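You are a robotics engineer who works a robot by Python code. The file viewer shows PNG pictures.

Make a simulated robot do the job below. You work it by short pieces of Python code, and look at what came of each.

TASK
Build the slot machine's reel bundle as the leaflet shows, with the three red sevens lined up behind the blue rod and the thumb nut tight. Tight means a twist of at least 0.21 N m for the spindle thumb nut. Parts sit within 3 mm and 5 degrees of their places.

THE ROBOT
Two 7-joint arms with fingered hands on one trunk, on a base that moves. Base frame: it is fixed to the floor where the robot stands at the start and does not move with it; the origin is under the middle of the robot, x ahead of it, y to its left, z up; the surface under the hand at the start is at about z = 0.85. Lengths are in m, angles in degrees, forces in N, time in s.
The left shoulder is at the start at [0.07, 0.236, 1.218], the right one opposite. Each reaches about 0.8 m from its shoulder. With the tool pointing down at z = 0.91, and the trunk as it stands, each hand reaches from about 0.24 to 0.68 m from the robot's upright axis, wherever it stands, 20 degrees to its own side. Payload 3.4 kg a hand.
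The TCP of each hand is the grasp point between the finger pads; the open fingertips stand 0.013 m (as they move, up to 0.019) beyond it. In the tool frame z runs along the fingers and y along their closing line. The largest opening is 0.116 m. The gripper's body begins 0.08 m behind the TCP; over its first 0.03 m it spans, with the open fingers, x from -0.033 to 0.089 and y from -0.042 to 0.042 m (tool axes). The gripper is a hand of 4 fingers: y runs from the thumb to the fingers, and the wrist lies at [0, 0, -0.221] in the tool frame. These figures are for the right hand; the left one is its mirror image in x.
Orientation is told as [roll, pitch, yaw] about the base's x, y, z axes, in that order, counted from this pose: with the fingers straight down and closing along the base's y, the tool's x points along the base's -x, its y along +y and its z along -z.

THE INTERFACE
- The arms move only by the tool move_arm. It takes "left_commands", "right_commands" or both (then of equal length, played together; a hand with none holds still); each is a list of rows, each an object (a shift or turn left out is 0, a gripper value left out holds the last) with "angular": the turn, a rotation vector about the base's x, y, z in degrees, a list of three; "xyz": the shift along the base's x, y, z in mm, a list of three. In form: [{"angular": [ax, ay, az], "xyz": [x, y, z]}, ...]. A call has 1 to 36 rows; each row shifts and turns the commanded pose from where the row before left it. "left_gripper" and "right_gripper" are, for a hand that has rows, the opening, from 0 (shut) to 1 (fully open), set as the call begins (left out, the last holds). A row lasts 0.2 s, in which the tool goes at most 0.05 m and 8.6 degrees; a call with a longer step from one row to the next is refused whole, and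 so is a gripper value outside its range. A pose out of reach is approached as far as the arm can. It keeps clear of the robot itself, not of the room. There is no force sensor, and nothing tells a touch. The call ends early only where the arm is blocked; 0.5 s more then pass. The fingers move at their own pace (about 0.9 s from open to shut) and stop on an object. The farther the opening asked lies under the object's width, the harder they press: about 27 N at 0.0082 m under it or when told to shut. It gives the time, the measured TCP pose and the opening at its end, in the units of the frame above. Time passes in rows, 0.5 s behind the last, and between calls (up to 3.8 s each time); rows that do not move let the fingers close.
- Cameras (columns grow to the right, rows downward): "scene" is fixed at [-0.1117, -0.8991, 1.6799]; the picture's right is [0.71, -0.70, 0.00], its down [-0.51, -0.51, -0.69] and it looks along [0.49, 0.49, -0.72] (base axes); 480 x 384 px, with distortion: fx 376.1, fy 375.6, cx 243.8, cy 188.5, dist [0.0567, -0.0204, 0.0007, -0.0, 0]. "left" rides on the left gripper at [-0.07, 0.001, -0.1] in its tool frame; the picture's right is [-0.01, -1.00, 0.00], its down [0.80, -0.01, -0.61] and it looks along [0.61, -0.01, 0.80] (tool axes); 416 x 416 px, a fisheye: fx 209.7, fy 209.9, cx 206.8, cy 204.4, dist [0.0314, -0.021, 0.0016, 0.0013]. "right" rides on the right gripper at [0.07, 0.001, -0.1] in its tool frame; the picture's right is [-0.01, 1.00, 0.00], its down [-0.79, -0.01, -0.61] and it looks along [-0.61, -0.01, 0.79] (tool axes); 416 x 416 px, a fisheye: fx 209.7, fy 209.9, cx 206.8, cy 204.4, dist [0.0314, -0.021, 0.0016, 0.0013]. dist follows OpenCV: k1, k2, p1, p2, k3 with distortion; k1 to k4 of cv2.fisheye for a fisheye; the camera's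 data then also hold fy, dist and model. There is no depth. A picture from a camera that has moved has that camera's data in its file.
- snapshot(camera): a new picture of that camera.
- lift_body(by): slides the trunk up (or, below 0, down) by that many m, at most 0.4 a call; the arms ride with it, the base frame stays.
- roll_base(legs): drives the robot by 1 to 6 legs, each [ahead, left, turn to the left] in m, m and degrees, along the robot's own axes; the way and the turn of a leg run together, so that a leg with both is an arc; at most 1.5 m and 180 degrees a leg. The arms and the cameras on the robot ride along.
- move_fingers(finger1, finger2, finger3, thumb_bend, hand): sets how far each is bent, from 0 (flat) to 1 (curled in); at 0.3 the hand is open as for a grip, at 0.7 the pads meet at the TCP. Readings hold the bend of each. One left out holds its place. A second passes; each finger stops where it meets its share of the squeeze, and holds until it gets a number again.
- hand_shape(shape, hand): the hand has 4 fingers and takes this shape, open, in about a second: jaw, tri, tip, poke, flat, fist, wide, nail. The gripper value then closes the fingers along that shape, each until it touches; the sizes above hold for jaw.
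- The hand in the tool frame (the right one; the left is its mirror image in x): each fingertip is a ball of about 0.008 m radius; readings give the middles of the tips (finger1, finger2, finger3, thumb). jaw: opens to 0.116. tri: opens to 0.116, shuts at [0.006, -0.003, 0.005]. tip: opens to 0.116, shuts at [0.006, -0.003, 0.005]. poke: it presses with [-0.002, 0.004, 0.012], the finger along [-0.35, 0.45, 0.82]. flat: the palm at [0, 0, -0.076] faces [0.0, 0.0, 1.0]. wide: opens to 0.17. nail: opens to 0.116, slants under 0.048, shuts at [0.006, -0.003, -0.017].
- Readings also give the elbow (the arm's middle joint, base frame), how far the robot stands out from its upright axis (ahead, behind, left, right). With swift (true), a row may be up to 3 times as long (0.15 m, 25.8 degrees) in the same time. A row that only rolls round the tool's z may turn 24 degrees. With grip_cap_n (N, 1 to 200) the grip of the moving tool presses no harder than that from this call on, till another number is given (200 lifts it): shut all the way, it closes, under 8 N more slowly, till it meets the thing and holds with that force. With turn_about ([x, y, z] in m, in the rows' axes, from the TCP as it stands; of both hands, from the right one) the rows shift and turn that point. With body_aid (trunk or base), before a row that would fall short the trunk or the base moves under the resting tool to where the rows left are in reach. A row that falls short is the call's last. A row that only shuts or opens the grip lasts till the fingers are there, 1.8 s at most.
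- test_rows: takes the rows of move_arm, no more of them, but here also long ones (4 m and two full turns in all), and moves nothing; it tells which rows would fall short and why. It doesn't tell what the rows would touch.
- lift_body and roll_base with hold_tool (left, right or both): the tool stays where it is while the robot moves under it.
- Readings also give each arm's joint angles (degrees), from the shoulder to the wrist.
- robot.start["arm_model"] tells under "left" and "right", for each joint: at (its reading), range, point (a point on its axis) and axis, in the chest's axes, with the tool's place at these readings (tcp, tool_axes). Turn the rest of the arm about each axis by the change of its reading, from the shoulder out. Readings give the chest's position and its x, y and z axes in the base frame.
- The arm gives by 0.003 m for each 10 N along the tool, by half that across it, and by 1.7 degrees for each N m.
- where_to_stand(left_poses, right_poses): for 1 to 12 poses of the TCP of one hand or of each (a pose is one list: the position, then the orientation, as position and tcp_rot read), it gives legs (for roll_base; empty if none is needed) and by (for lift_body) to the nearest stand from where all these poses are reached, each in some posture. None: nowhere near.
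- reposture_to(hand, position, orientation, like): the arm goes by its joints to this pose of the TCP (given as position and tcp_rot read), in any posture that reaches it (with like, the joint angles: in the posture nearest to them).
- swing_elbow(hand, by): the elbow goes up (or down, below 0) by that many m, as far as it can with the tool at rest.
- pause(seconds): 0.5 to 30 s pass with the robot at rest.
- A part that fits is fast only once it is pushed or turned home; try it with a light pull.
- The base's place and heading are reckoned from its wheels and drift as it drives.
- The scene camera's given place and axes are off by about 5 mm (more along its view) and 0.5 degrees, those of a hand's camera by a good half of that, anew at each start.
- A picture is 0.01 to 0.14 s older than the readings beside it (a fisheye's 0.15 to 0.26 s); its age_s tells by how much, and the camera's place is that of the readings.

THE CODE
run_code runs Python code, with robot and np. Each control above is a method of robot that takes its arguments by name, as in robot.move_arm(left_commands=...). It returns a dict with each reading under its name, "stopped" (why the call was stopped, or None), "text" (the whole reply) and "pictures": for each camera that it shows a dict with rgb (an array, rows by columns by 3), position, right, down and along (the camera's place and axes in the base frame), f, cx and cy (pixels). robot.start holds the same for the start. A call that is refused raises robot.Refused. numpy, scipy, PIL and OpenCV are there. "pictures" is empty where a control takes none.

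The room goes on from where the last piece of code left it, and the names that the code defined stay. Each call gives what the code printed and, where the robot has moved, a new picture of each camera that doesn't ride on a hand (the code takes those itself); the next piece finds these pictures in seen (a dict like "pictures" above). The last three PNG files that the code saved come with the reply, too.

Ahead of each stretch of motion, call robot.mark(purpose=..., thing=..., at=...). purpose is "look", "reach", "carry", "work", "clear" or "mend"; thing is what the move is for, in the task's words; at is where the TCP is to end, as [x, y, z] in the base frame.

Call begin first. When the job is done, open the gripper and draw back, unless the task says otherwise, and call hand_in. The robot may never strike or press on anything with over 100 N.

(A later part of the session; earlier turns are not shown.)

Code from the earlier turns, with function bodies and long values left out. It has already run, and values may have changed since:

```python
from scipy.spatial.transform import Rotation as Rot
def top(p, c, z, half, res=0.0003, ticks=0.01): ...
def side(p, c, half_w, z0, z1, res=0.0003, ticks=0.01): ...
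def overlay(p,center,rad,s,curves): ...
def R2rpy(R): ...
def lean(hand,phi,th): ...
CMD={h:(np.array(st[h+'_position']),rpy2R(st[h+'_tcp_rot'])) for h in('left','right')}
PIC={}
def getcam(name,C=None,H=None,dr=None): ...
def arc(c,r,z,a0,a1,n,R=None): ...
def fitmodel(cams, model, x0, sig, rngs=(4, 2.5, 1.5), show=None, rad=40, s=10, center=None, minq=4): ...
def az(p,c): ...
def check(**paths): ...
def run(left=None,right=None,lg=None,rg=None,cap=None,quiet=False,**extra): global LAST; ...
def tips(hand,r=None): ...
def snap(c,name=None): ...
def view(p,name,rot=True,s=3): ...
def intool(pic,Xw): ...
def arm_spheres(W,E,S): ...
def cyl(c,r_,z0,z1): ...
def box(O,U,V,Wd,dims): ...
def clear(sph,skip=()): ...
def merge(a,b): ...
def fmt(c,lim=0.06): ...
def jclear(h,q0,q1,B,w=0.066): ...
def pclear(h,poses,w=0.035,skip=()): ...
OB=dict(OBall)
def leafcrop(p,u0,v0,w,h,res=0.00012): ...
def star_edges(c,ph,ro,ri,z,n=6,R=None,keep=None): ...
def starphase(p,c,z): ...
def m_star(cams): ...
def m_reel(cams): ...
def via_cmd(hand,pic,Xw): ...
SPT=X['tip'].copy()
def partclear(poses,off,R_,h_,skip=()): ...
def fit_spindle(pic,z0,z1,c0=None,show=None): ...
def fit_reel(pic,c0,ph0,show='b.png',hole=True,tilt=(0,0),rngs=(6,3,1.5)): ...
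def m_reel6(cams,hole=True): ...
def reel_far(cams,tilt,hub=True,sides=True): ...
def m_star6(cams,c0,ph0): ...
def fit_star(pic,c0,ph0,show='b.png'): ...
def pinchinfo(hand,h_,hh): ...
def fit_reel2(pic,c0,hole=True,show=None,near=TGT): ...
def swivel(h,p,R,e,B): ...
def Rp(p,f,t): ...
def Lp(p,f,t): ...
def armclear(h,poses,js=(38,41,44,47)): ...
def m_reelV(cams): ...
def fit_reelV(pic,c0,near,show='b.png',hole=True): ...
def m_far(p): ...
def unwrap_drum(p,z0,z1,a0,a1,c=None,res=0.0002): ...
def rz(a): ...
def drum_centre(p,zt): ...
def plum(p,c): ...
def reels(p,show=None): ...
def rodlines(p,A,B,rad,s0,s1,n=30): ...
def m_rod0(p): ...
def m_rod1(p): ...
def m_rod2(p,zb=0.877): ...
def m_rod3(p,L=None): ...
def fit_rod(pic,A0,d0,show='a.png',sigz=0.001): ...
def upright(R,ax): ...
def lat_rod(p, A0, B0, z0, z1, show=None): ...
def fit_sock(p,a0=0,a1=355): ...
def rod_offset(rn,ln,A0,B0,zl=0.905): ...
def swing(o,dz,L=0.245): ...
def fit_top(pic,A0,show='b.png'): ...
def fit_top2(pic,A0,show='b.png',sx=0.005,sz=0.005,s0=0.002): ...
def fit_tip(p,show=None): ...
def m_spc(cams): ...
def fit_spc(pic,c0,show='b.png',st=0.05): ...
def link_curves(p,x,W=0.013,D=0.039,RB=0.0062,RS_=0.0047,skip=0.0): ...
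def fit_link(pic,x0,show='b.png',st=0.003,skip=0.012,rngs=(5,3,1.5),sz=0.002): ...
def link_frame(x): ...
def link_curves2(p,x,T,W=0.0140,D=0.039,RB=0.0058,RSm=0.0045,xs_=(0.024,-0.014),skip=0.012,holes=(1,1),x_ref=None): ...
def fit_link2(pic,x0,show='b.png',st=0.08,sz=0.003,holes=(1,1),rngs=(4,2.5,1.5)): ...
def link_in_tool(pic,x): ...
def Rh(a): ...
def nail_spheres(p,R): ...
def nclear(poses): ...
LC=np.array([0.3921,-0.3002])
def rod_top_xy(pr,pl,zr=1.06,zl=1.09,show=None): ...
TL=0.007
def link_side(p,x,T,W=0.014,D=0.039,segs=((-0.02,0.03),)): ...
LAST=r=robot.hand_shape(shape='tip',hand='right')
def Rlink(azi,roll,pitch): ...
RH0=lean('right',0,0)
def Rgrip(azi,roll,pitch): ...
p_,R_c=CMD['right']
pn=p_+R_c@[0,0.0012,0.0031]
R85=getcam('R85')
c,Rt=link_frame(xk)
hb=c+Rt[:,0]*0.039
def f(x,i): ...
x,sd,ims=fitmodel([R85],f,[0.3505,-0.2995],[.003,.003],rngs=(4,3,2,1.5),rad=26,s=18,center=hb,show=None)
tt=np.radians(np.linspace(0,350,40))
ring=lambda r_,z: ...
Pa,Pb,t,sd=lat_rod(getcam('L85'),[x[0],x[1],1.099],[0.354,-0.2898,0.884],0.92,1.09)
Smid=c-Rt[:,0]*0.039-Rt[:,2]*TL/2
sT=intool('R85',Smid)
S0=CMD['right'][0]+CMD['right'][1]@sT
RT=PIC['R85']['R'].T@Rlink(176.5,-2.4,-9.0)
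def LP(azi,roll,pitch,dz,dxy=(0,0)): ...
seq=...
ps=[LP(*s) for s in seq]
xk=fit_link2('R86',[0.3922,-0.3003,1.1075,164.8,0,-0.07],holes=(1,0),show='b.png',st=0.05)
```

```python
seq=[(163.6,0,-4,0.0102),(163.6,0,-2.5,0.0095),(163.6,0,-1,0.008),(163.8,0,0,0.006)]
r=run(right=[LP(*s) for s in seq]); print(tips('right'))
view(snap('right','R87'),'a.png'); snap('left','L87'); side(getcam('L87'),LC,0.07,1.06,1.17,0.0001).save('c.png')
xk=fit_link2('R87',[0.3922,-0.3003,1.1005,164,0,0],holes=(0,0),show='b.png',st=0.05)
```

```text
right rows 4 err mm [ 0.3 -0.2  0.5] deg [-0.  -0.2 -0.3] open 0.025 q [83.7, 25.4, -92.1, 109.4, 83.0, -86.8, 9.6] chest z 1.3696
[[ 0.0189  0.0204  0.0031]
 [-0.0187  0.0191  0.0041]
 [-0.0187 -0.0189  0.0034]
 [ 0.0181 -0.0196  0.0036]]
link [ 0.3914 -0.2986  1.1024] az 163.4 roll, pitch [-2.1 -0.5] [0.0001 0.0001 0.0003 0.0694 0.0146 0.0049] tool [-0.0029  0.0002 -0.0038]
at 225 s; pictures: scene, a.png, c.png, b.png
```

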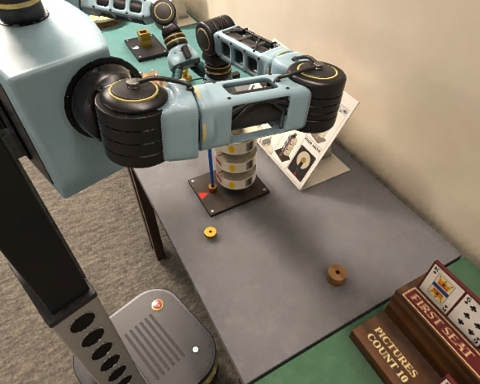

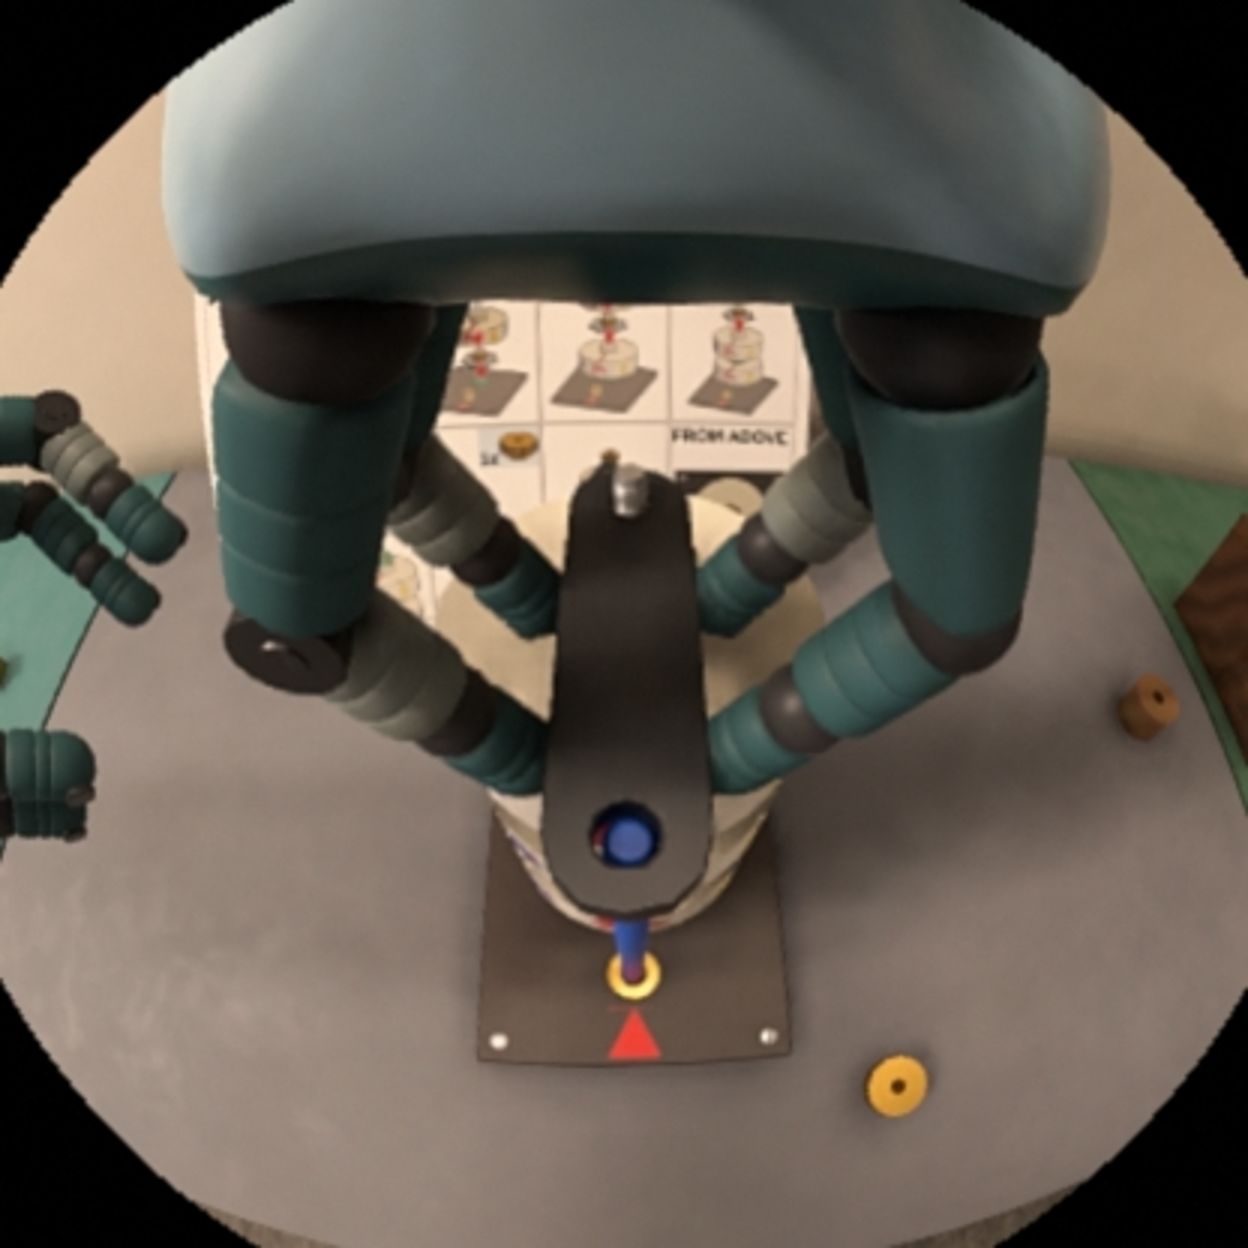

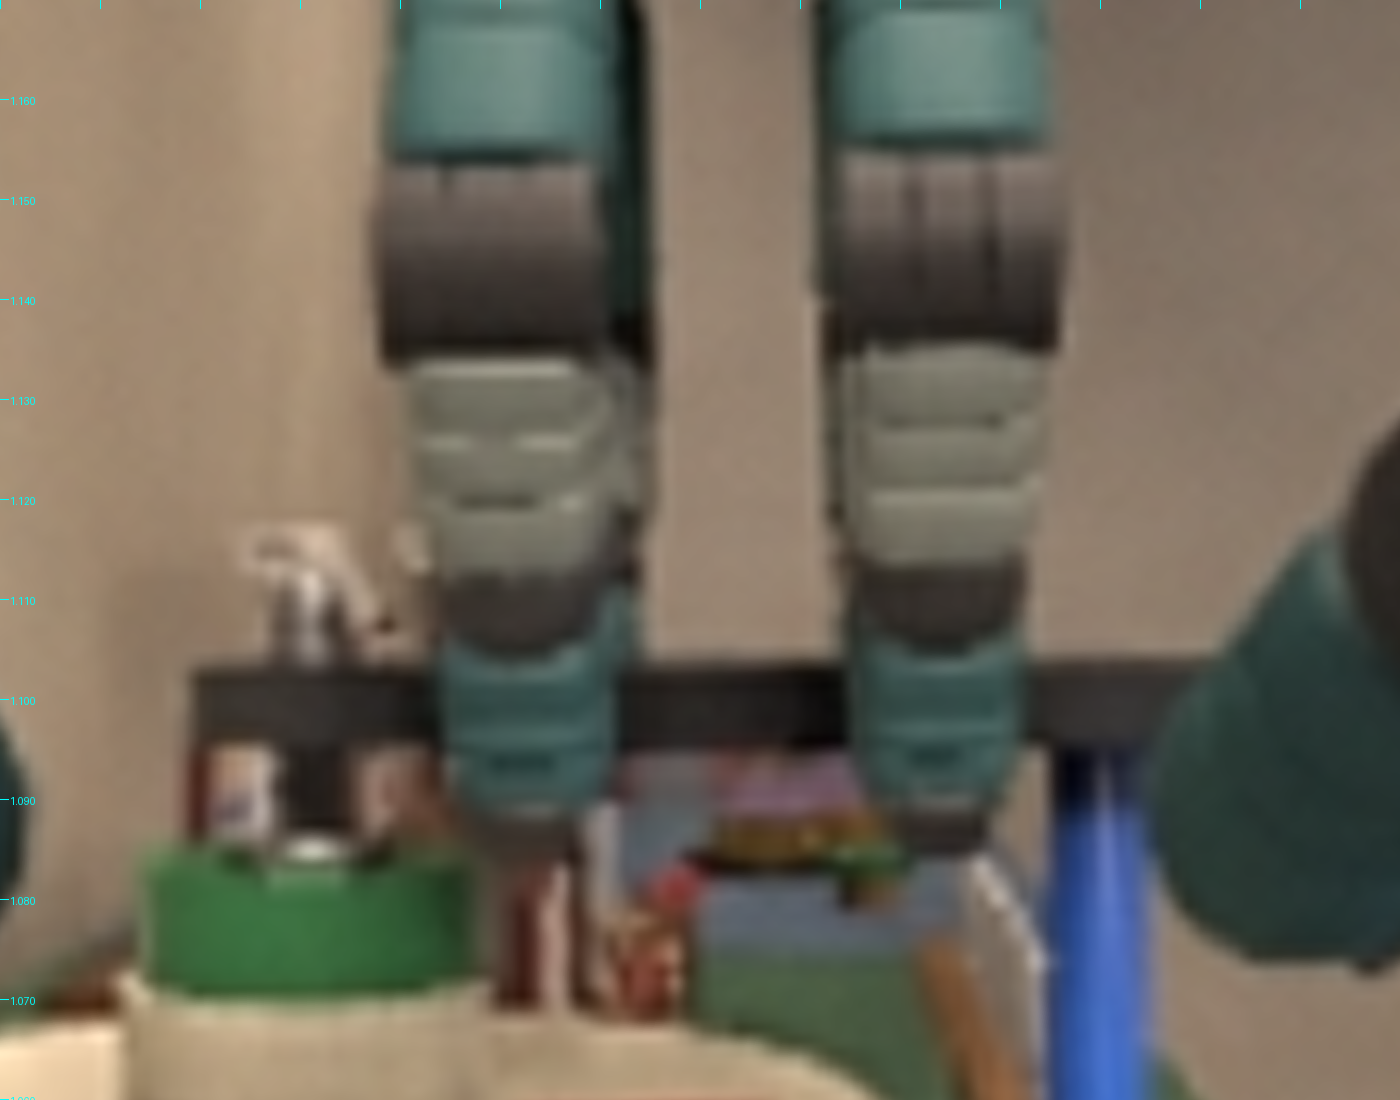

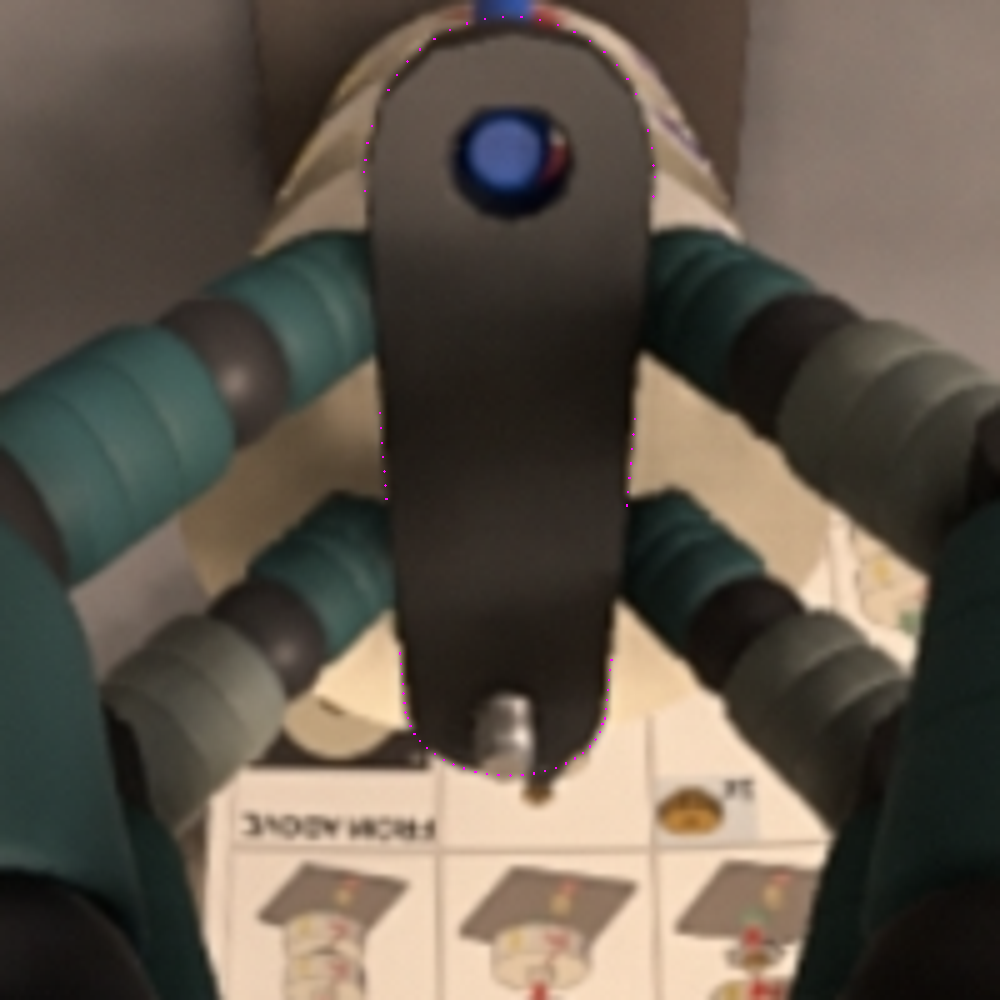

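```python
import inspect
print(CMD['right'][0], R2rpy(CMD['right'][1]))
print({k:(v if not isinstance(v,dict) else list(v.keys())) for k,v in LAST.items() if k not in('text','pictures')})
print(LAST['text'])
```

```text
[ 0.3883 -0.2979  1.0987] [  0.4525   0.3142 -15.36  ]
{'stopped': None, 'clock': 225.0, 'left_position': [0.431, -0.1598, 1.0936], 'left_tcp_rot': [0.1, 43.0, 80.0], 'left_opening': 0.0555, 'left_shape': 'tip', 'left_bend': [0.51, 0.51, 0.51, 0.51], 'left_fingertips': [[-0.0194, 0.0359, 0.0039], [0.0191, 0.0343, 0.0042], [0.0192, -0.0353, 0.004], [-0.0179, -0.0359, 0.0031]], 'left_joint angles': [69.5, 58.9, -84.8, 104.1, 116.7, -59.0, -158.7], 'left_elbow': [0.224, 0.1849, 1.3115], 'right_position': [0.3886, -0.2981, 1.0992], 'right_tcp_rot': [0.5, 0.1, -15.7], 'right_opening': 0.025, 'right_shape': 'tip', 'right_bend': [0.62, 0.62, 0.62, 0.62], 'right_fingertips': [[0.0189, 0.0204, 0.0031], [-0.0187, 0.0191, 0.0041], [-0.0187, -0.0189, 0.0034], [0.0181, -0.0196, 0.0036]], 'right_joint angles': [83.7, 25.4, -92.1, 109.4, 83.0, -86.8, 9.6], 'right_elbow': [0.3251, -0.5985, 1.3355], "right joints allow a turn about the tool's z of": [160.0, -180.0], 'trunk travel left (down, up)': [-0.878, 0.062], 'robot x, y, heading': [0.0006, -0.2702, -0.2], 'stands out': [0.51, 0.263, 0.523, 0.382], 'chest position': [0.0033, -0.2695, 1.3696], 'chest axes': [[1.0, -0.0035, -0.0031], [0.0035, 1.0, -0.0006], [0.0031, 0.0006, 1.0]]}
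clock: 225.0
left_position: [0.431, -0.1598, 1.0936]
left_tcp_rot: [0.1, 43.0, 80.0]
left_opening: 0.0555
left_shape: tip
left_bend: [0.51, 0.51, 0.51, 0.51]
left_fingertips: [[-0.0194, 0.0359, 0.0039], [0.0191, 0.0343, 0.0042], [0.0192, -0.0353, 0.004], [-0.0179, -0.0359, 0.0031]]
left_joint angles: [69.5, 58.9, -84.8, 104.1, 116.7, -59.0, -158.7]
left_elbow: [0.224, 0.1849, 1.3115]
right_position: [0.3886, -0.2981, 1.0992]
right_tcp_rot: [0.5, 0.1, -15.7]
right_opening: 0.025
right_shape: tip
right_bend: [0.62, 0.62, 0.62, 0.62]
right_fingertips: [[0.0189, 0.0204, 0.0031], [-0.0187, 0.0191, 0.0041], [-0.0187, -0.0189, 0.0034], [0.0181, -0.0196, 0.0036]]
right_joint angles: [83.7, 25.4, -92.1, 109.4, 83.0, -86.8, 9.6]
right_elbow: [0.3251, -0.5985, 1.3355]
right joints allow a turn about the tool's z of: [160.0, -180.0]
trunk travel left (down, up): [-0.878, 0.062]
robot x, y, heading: [0.0006, -0.2702, -0.2]
stands out: [0.51, 0.263, 0.523, 0.382]
chest position: [0.0033, -0.2695, 1.3696]
chest axes: [[1.0, -0.0035, -0.0031], [0.0035, 1.0, -0.0006], [0.0031, 0.0006, 1.0]]
at 225 s; pictures: none, as the robot has not moved
```

```python
from PIL import Image
pL=snap('left','L88'); pR=snap('right','R88')
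im=side(getcam('L88'),LC,0.07,1.06,1.17,0.0001)
print(type(im))
if im is not None:
    (im if hasattr(im,'save') else Image.fromarray(im)).save('a.png')
view(getcam('R88'),'b.png')
view(getcam('L88'),'c.png')
print(LP(163.8,0,0,0.006), LP(165,0,0,-0.0042))
print(OB.keys() if isinstance(OB,dict) else OB)
```

```text
<class 'PIL.Image.Image'>
(array([ 0.3883, -0.2979,  1.0987]), array([[-0.9643,  0.2649, -0.0032],
       [ 0.2649,  0.9642,  0.0091],
       [ 0.0055,  0.0079, -1.    ]])) (array([ 0.3881, -0.2988,  1.0885]), array([[-0.9696,  0.2447, -0.0034],
       [ 0.2446,  0.9696,  0.009 ],
       [ 0.0055,  0.0079, -1.    ]]))
dict_keys(['holder', 'spindle', 'socket', 'leaflet', 'table', 'wall', 'cards', 'stack', 'hub', 'rod'])
at 225 s; pictures: a.png, b.png, c.png
```

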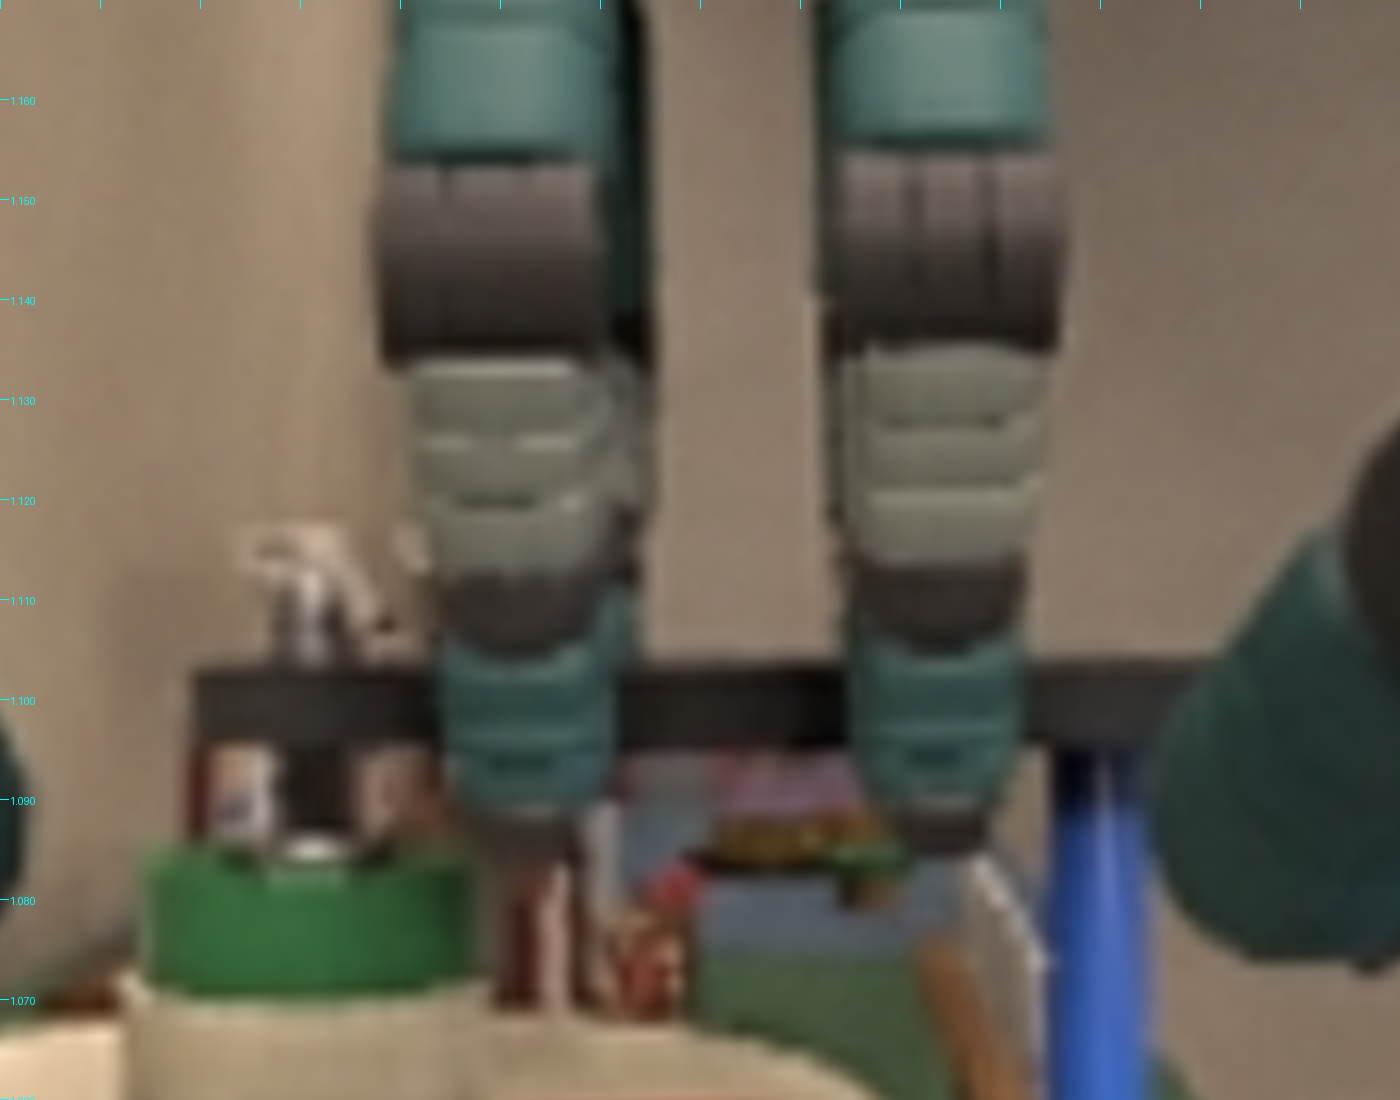

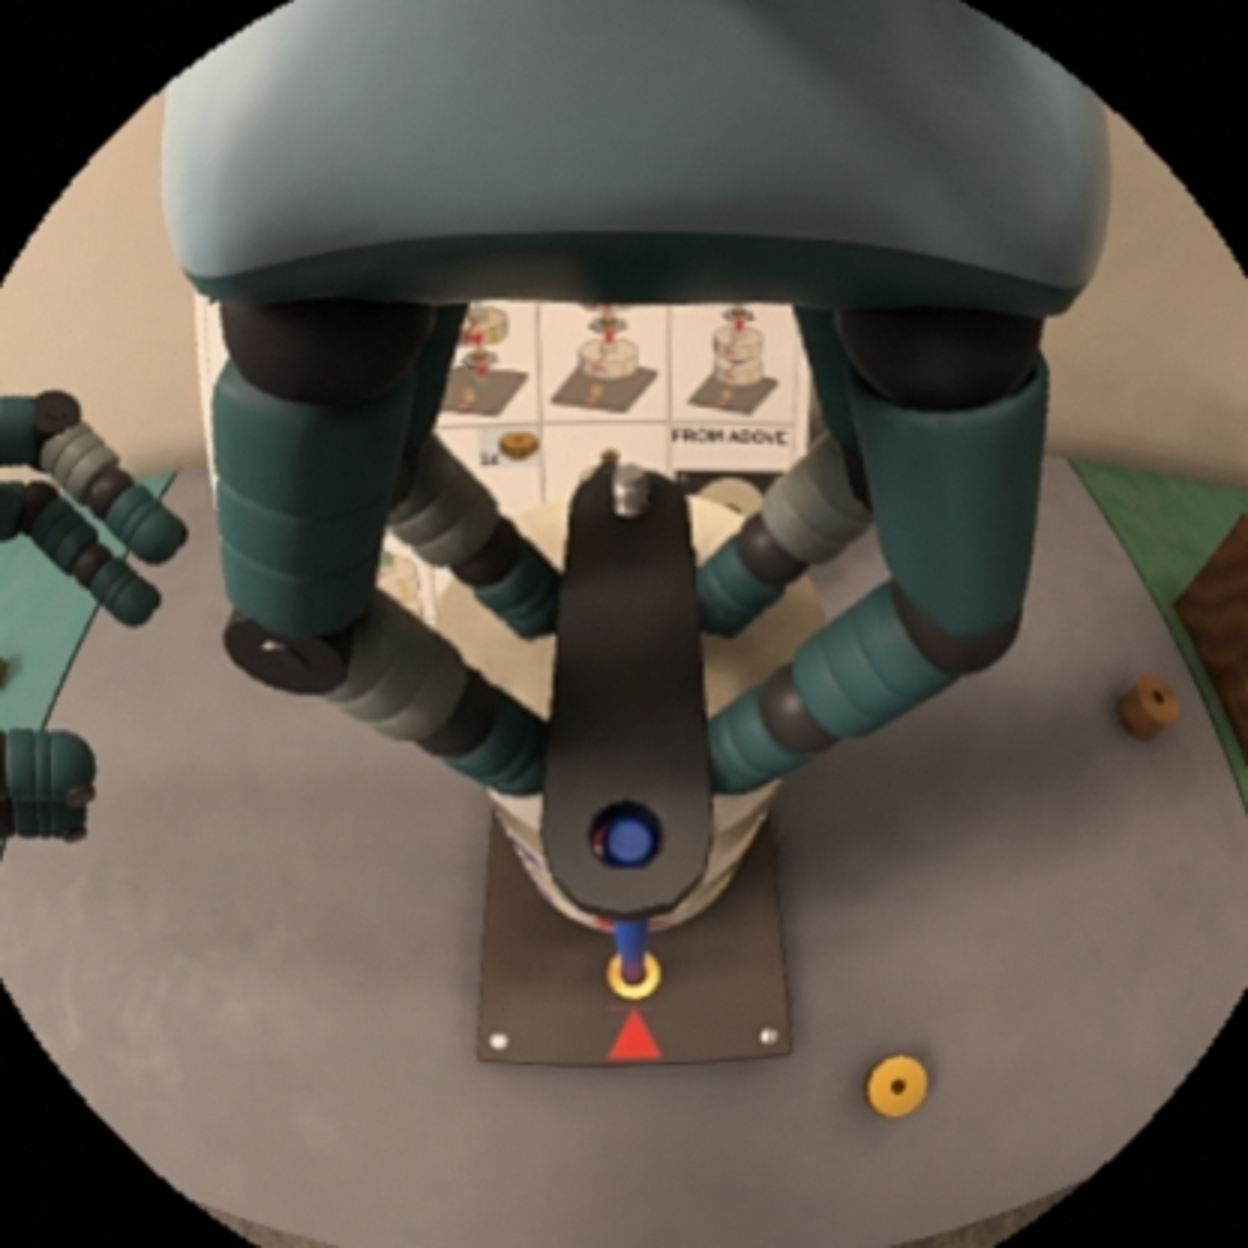

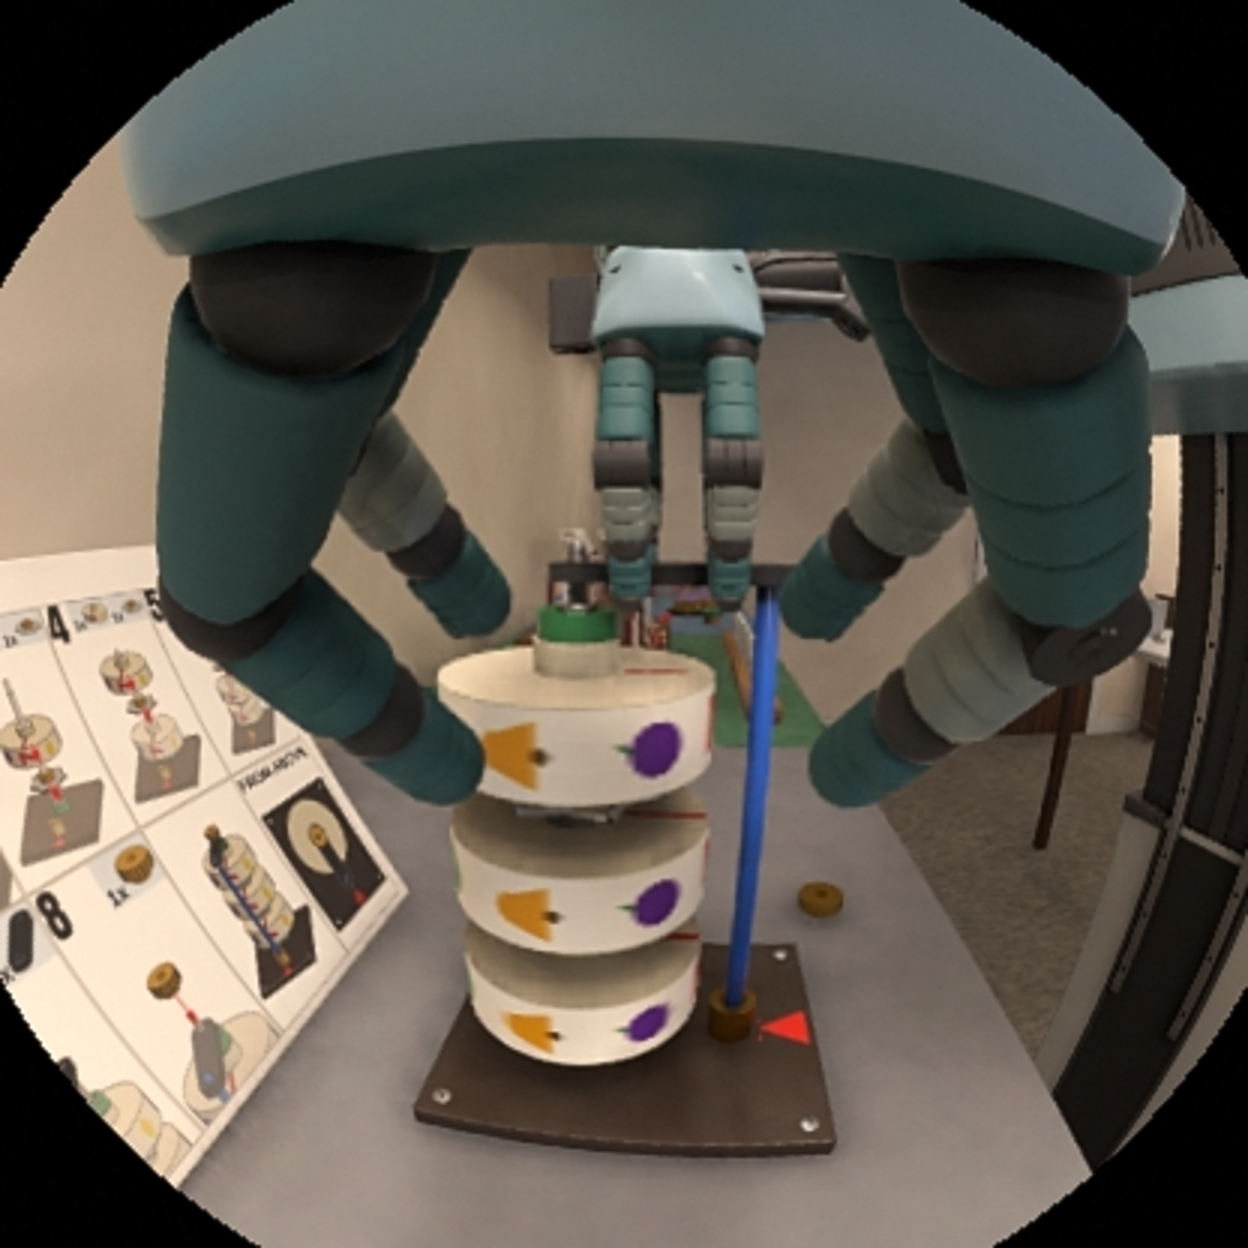

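```python
path=[LP(164.2,0,0,0.0025),LP(164.6,0,0,-0.001),LP(164.9,0,0,-0.0033),LP(165,0,0,-0.0042)]
check(right=path)
robot.mark(purpose='carry',thing='link',at=[float(v) for v in path[-1][0]])
run(right=path)
snap('left','L89'); snap('right','R89')
side(getcam('L89'),LC,0.07,1.06,1.13,0.0001).save('a.png')
view(getcam('R89'),'b.png')
print(LAST['right_position'],LAST['right_tcp_rot'],LAST['right_opening'],LAST['right_fingertips'])
```

```text
right rows 4 err mm [ 0.7 -1.1 -0.2] deg [-0.2 -0.2 -0.1] open 0.025 q [82.7, 25.5, -93.0, 109.1, 81.7, -85.9, 8.1] chest z 1.3697
[0.3888, -0.2999, 1.0883] [0.3, 0.1, -14.3] 0.025 [[0.0189, 0.0204, 0.0031], [-0.0187, 0.0191, 0.0041], [-0.0187, -0.0189, 0.0034], [0.0181, -0.0196, 0.0036]]
at 226 s; pictures: scene, a.png, b.png
```

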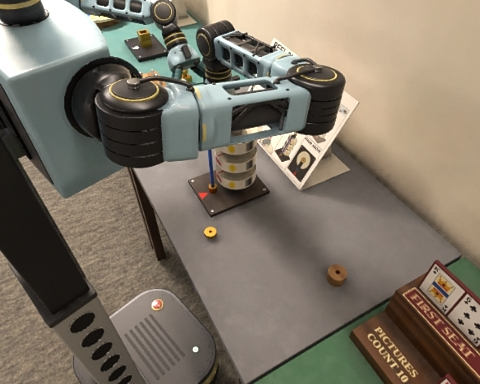

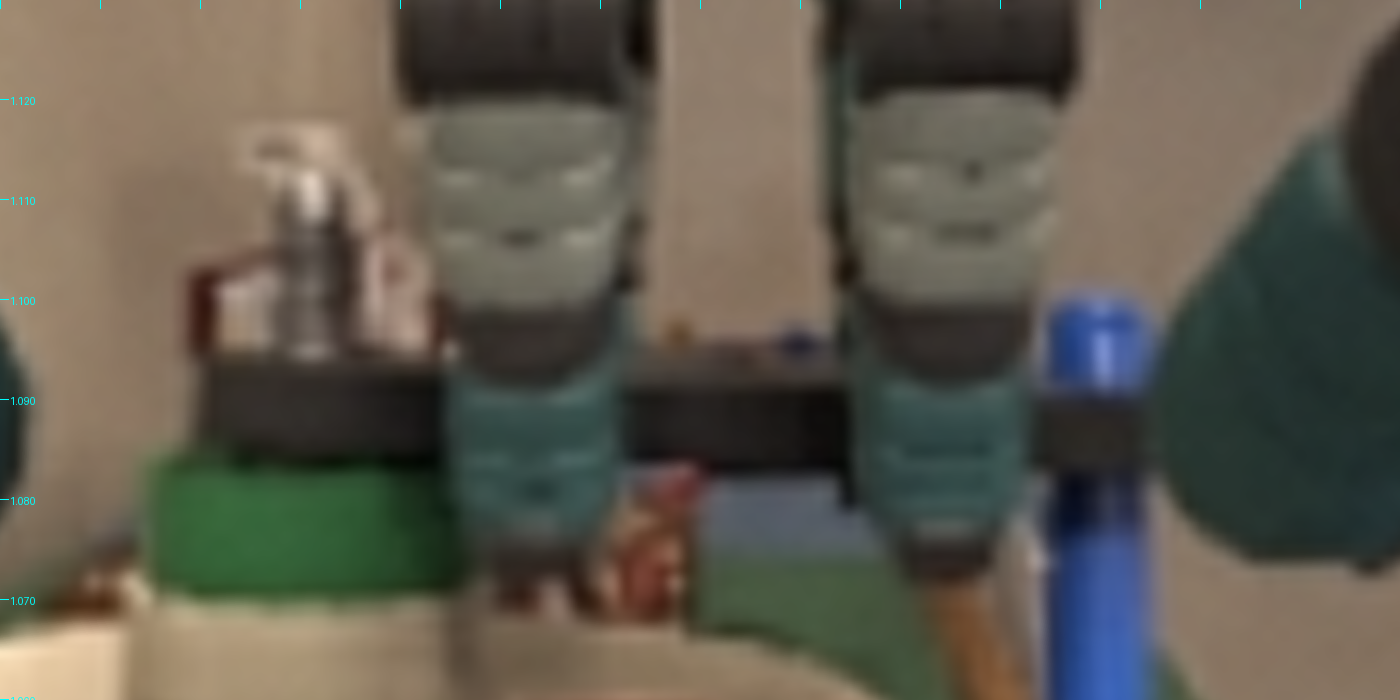

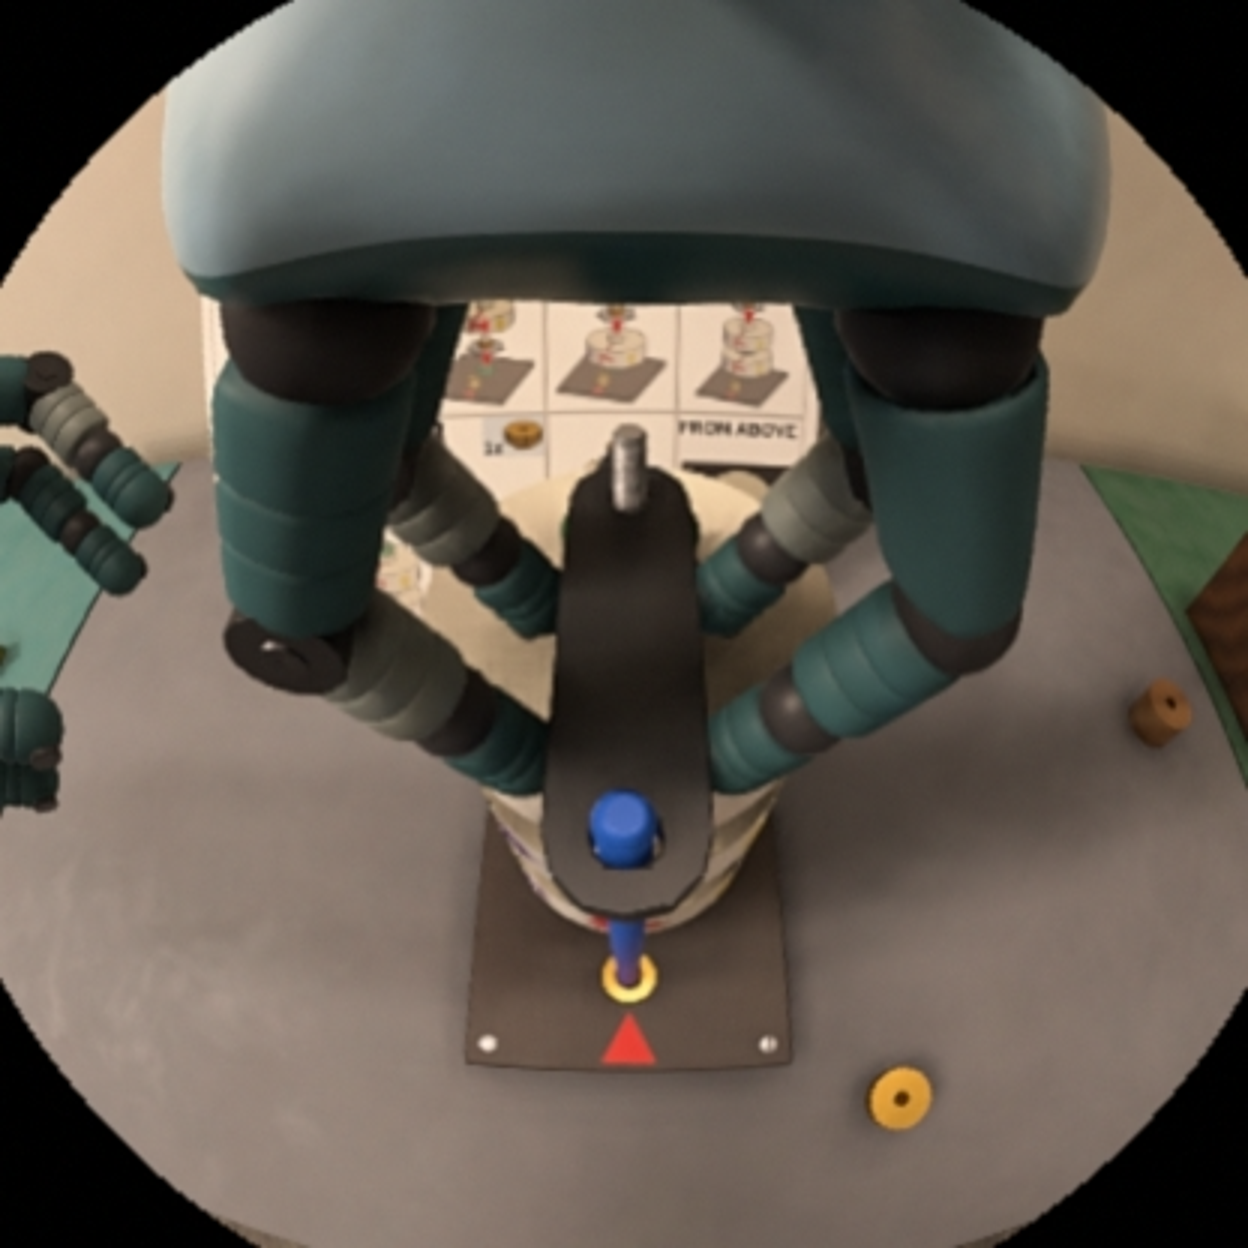

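```python
p=getcam('R89')
r=fit_link2(p,[0.392,-0.301,1.0925,165,0,0],show='b.png',holes=(0,0))
print(r)
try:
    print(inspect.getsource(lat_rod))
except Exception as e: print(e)
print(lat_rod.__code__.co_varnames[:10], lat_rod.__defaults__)
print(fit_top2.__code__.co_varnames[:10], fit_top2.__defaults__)
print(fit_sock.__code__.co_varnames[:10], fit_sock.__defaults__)
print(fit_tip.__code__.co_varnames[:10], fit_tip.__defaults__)
print(p['position'])
top(p,[0.392,-0.300],1.099,0.06,0.0001).save('a.png')
```

```text
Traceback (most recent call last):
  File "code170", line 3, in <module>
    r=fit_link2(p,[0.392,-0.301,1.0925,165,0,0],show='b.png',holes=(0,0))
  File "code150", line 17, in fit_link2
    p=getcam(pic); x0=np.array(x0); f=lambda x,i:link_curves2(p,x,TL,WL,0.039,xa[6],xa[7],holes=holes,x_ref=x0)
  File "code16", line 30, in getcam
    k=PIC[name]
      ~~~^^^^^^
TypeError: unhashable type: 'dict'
at 226 s; pictures: none, as the robot has not moved
```

```python
r=fit_link2('R89',[0.392,-0.301,1.0925,165,0,0],show='b.png',holes=(0,0))
print(r)
p=getcam('R89')
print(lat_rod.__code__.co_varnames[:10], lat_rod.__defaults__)
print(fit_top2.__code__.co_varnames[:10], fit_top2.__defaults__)
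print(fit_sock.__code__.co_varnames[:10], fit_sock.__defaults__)
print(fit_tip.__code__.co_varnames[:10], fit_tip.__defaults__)
print(p['position'])
top(p,[0.392,-0.300],1.099,0.06,0.0001).save('a.png')
```

```text
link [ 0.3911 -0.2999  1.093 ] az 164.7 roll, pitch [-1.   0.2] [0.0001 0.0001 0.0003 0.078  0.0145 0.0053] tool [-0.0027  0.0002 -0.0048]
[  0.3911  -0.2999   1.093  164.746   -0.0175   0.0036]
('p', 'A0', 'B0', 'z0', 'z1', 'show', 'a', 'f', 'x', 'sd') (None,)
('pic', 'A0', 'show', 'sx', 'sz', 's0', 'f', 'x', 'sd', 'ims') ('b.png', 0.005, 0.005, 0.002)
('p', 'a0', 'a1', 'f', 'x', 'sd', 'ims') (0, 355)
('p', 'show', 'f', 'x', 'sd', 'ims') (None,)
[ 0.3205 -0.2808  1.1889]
at 226 s; pictures: b.png, a.png
```

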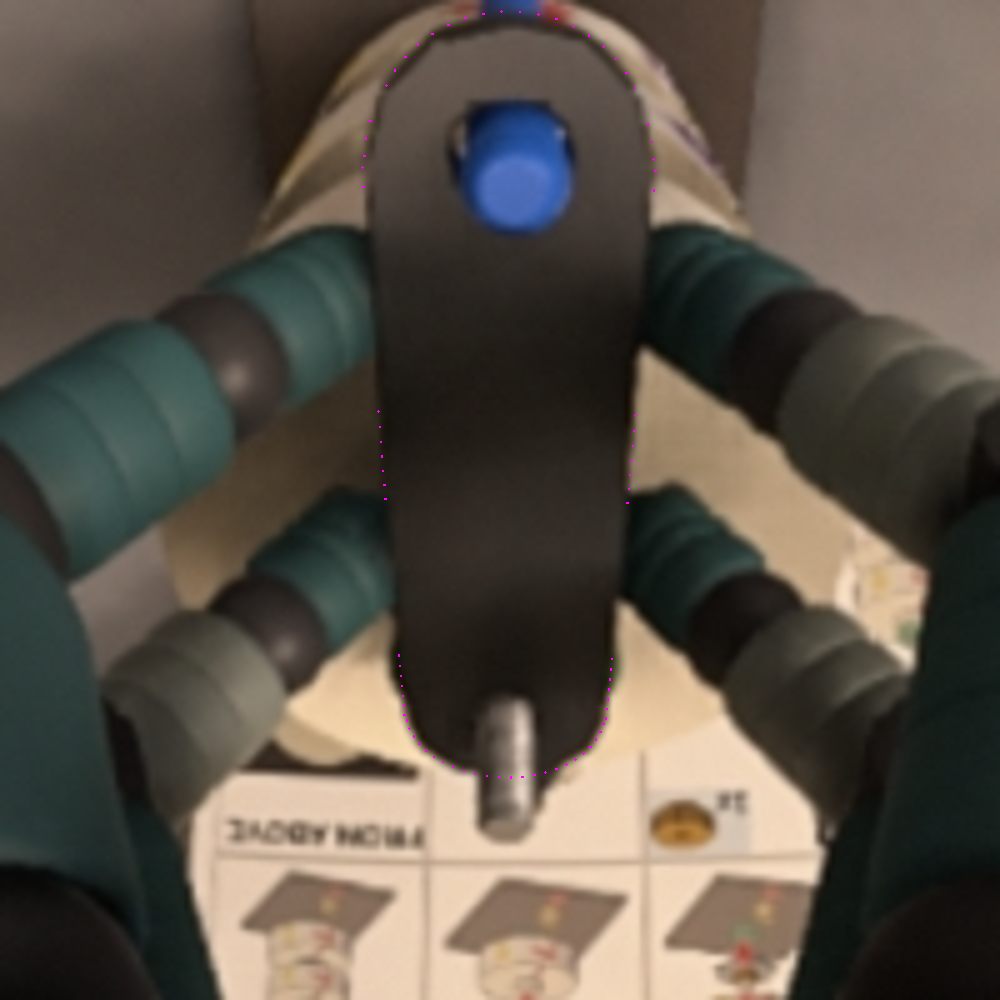

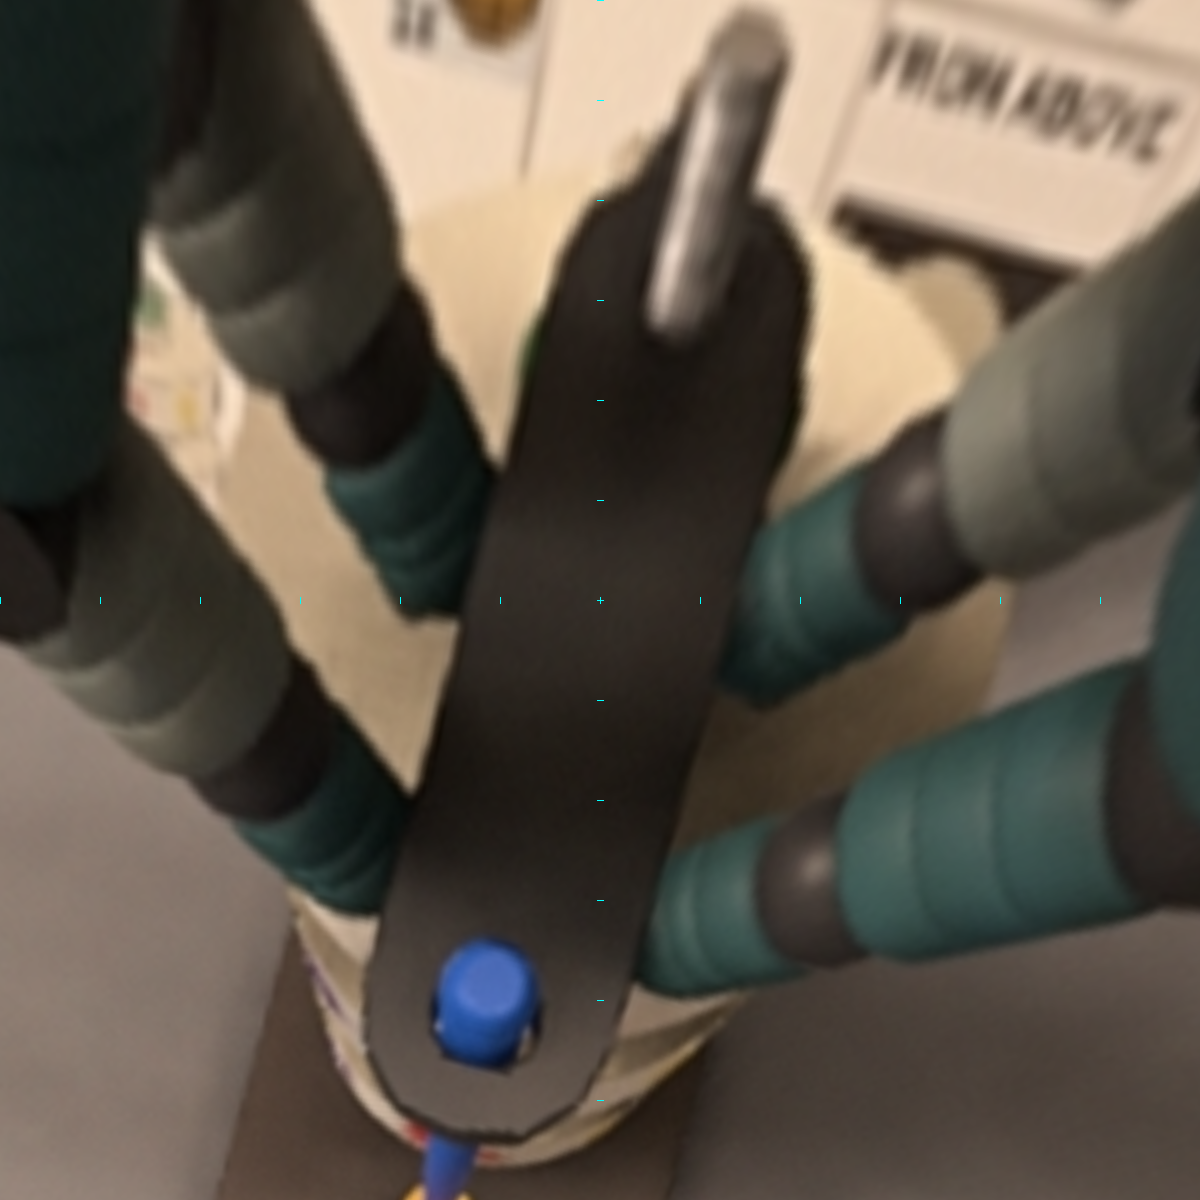

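```python
p0,R0=CMD['right']
path=[(p0+[0,0,0.0003],R0),(p0+[0,0,0.0008],R0),(p0+[0,0,0.0015],R0)]
robot.mark(purpose='clear',thing='link',at=[float(v) for v in p0+[0,0,0.04]])
run(right=path,rg=0.42,cap=200)
snap('left','L90'); snap('right','R90')
side(getcam('L90'),LC,0.07,1.06,1.13,0.0001).save('a.png')
view(getcam('R90'),'b.png')
print(LAST['right_position'],LAST['right_tcp_rot'],LAST['right_opening'],LAST['right_fingertips'])
```

```text
right rows 3 err mm [-0.3 -0.2 -0.7] deg [-0.2  0.  -0.1] open 0.048 q [82.7, 25.5, -92.9, 109.0, 81.9, -86.1, 8.1] chest z 1.3696
[0.3878, -0.299, 1.0893] [0.3, 0.3, -14.3] 0.048 [[0.0188, 0.032, 0.0052], [-0.0191, 0.0324, 0.0047], [-0.0194, -0.0323, 0.0038], [0.0185, -0.0317, 0.0049]]
at 228 s; pictures: scene, a.png, b.png
```

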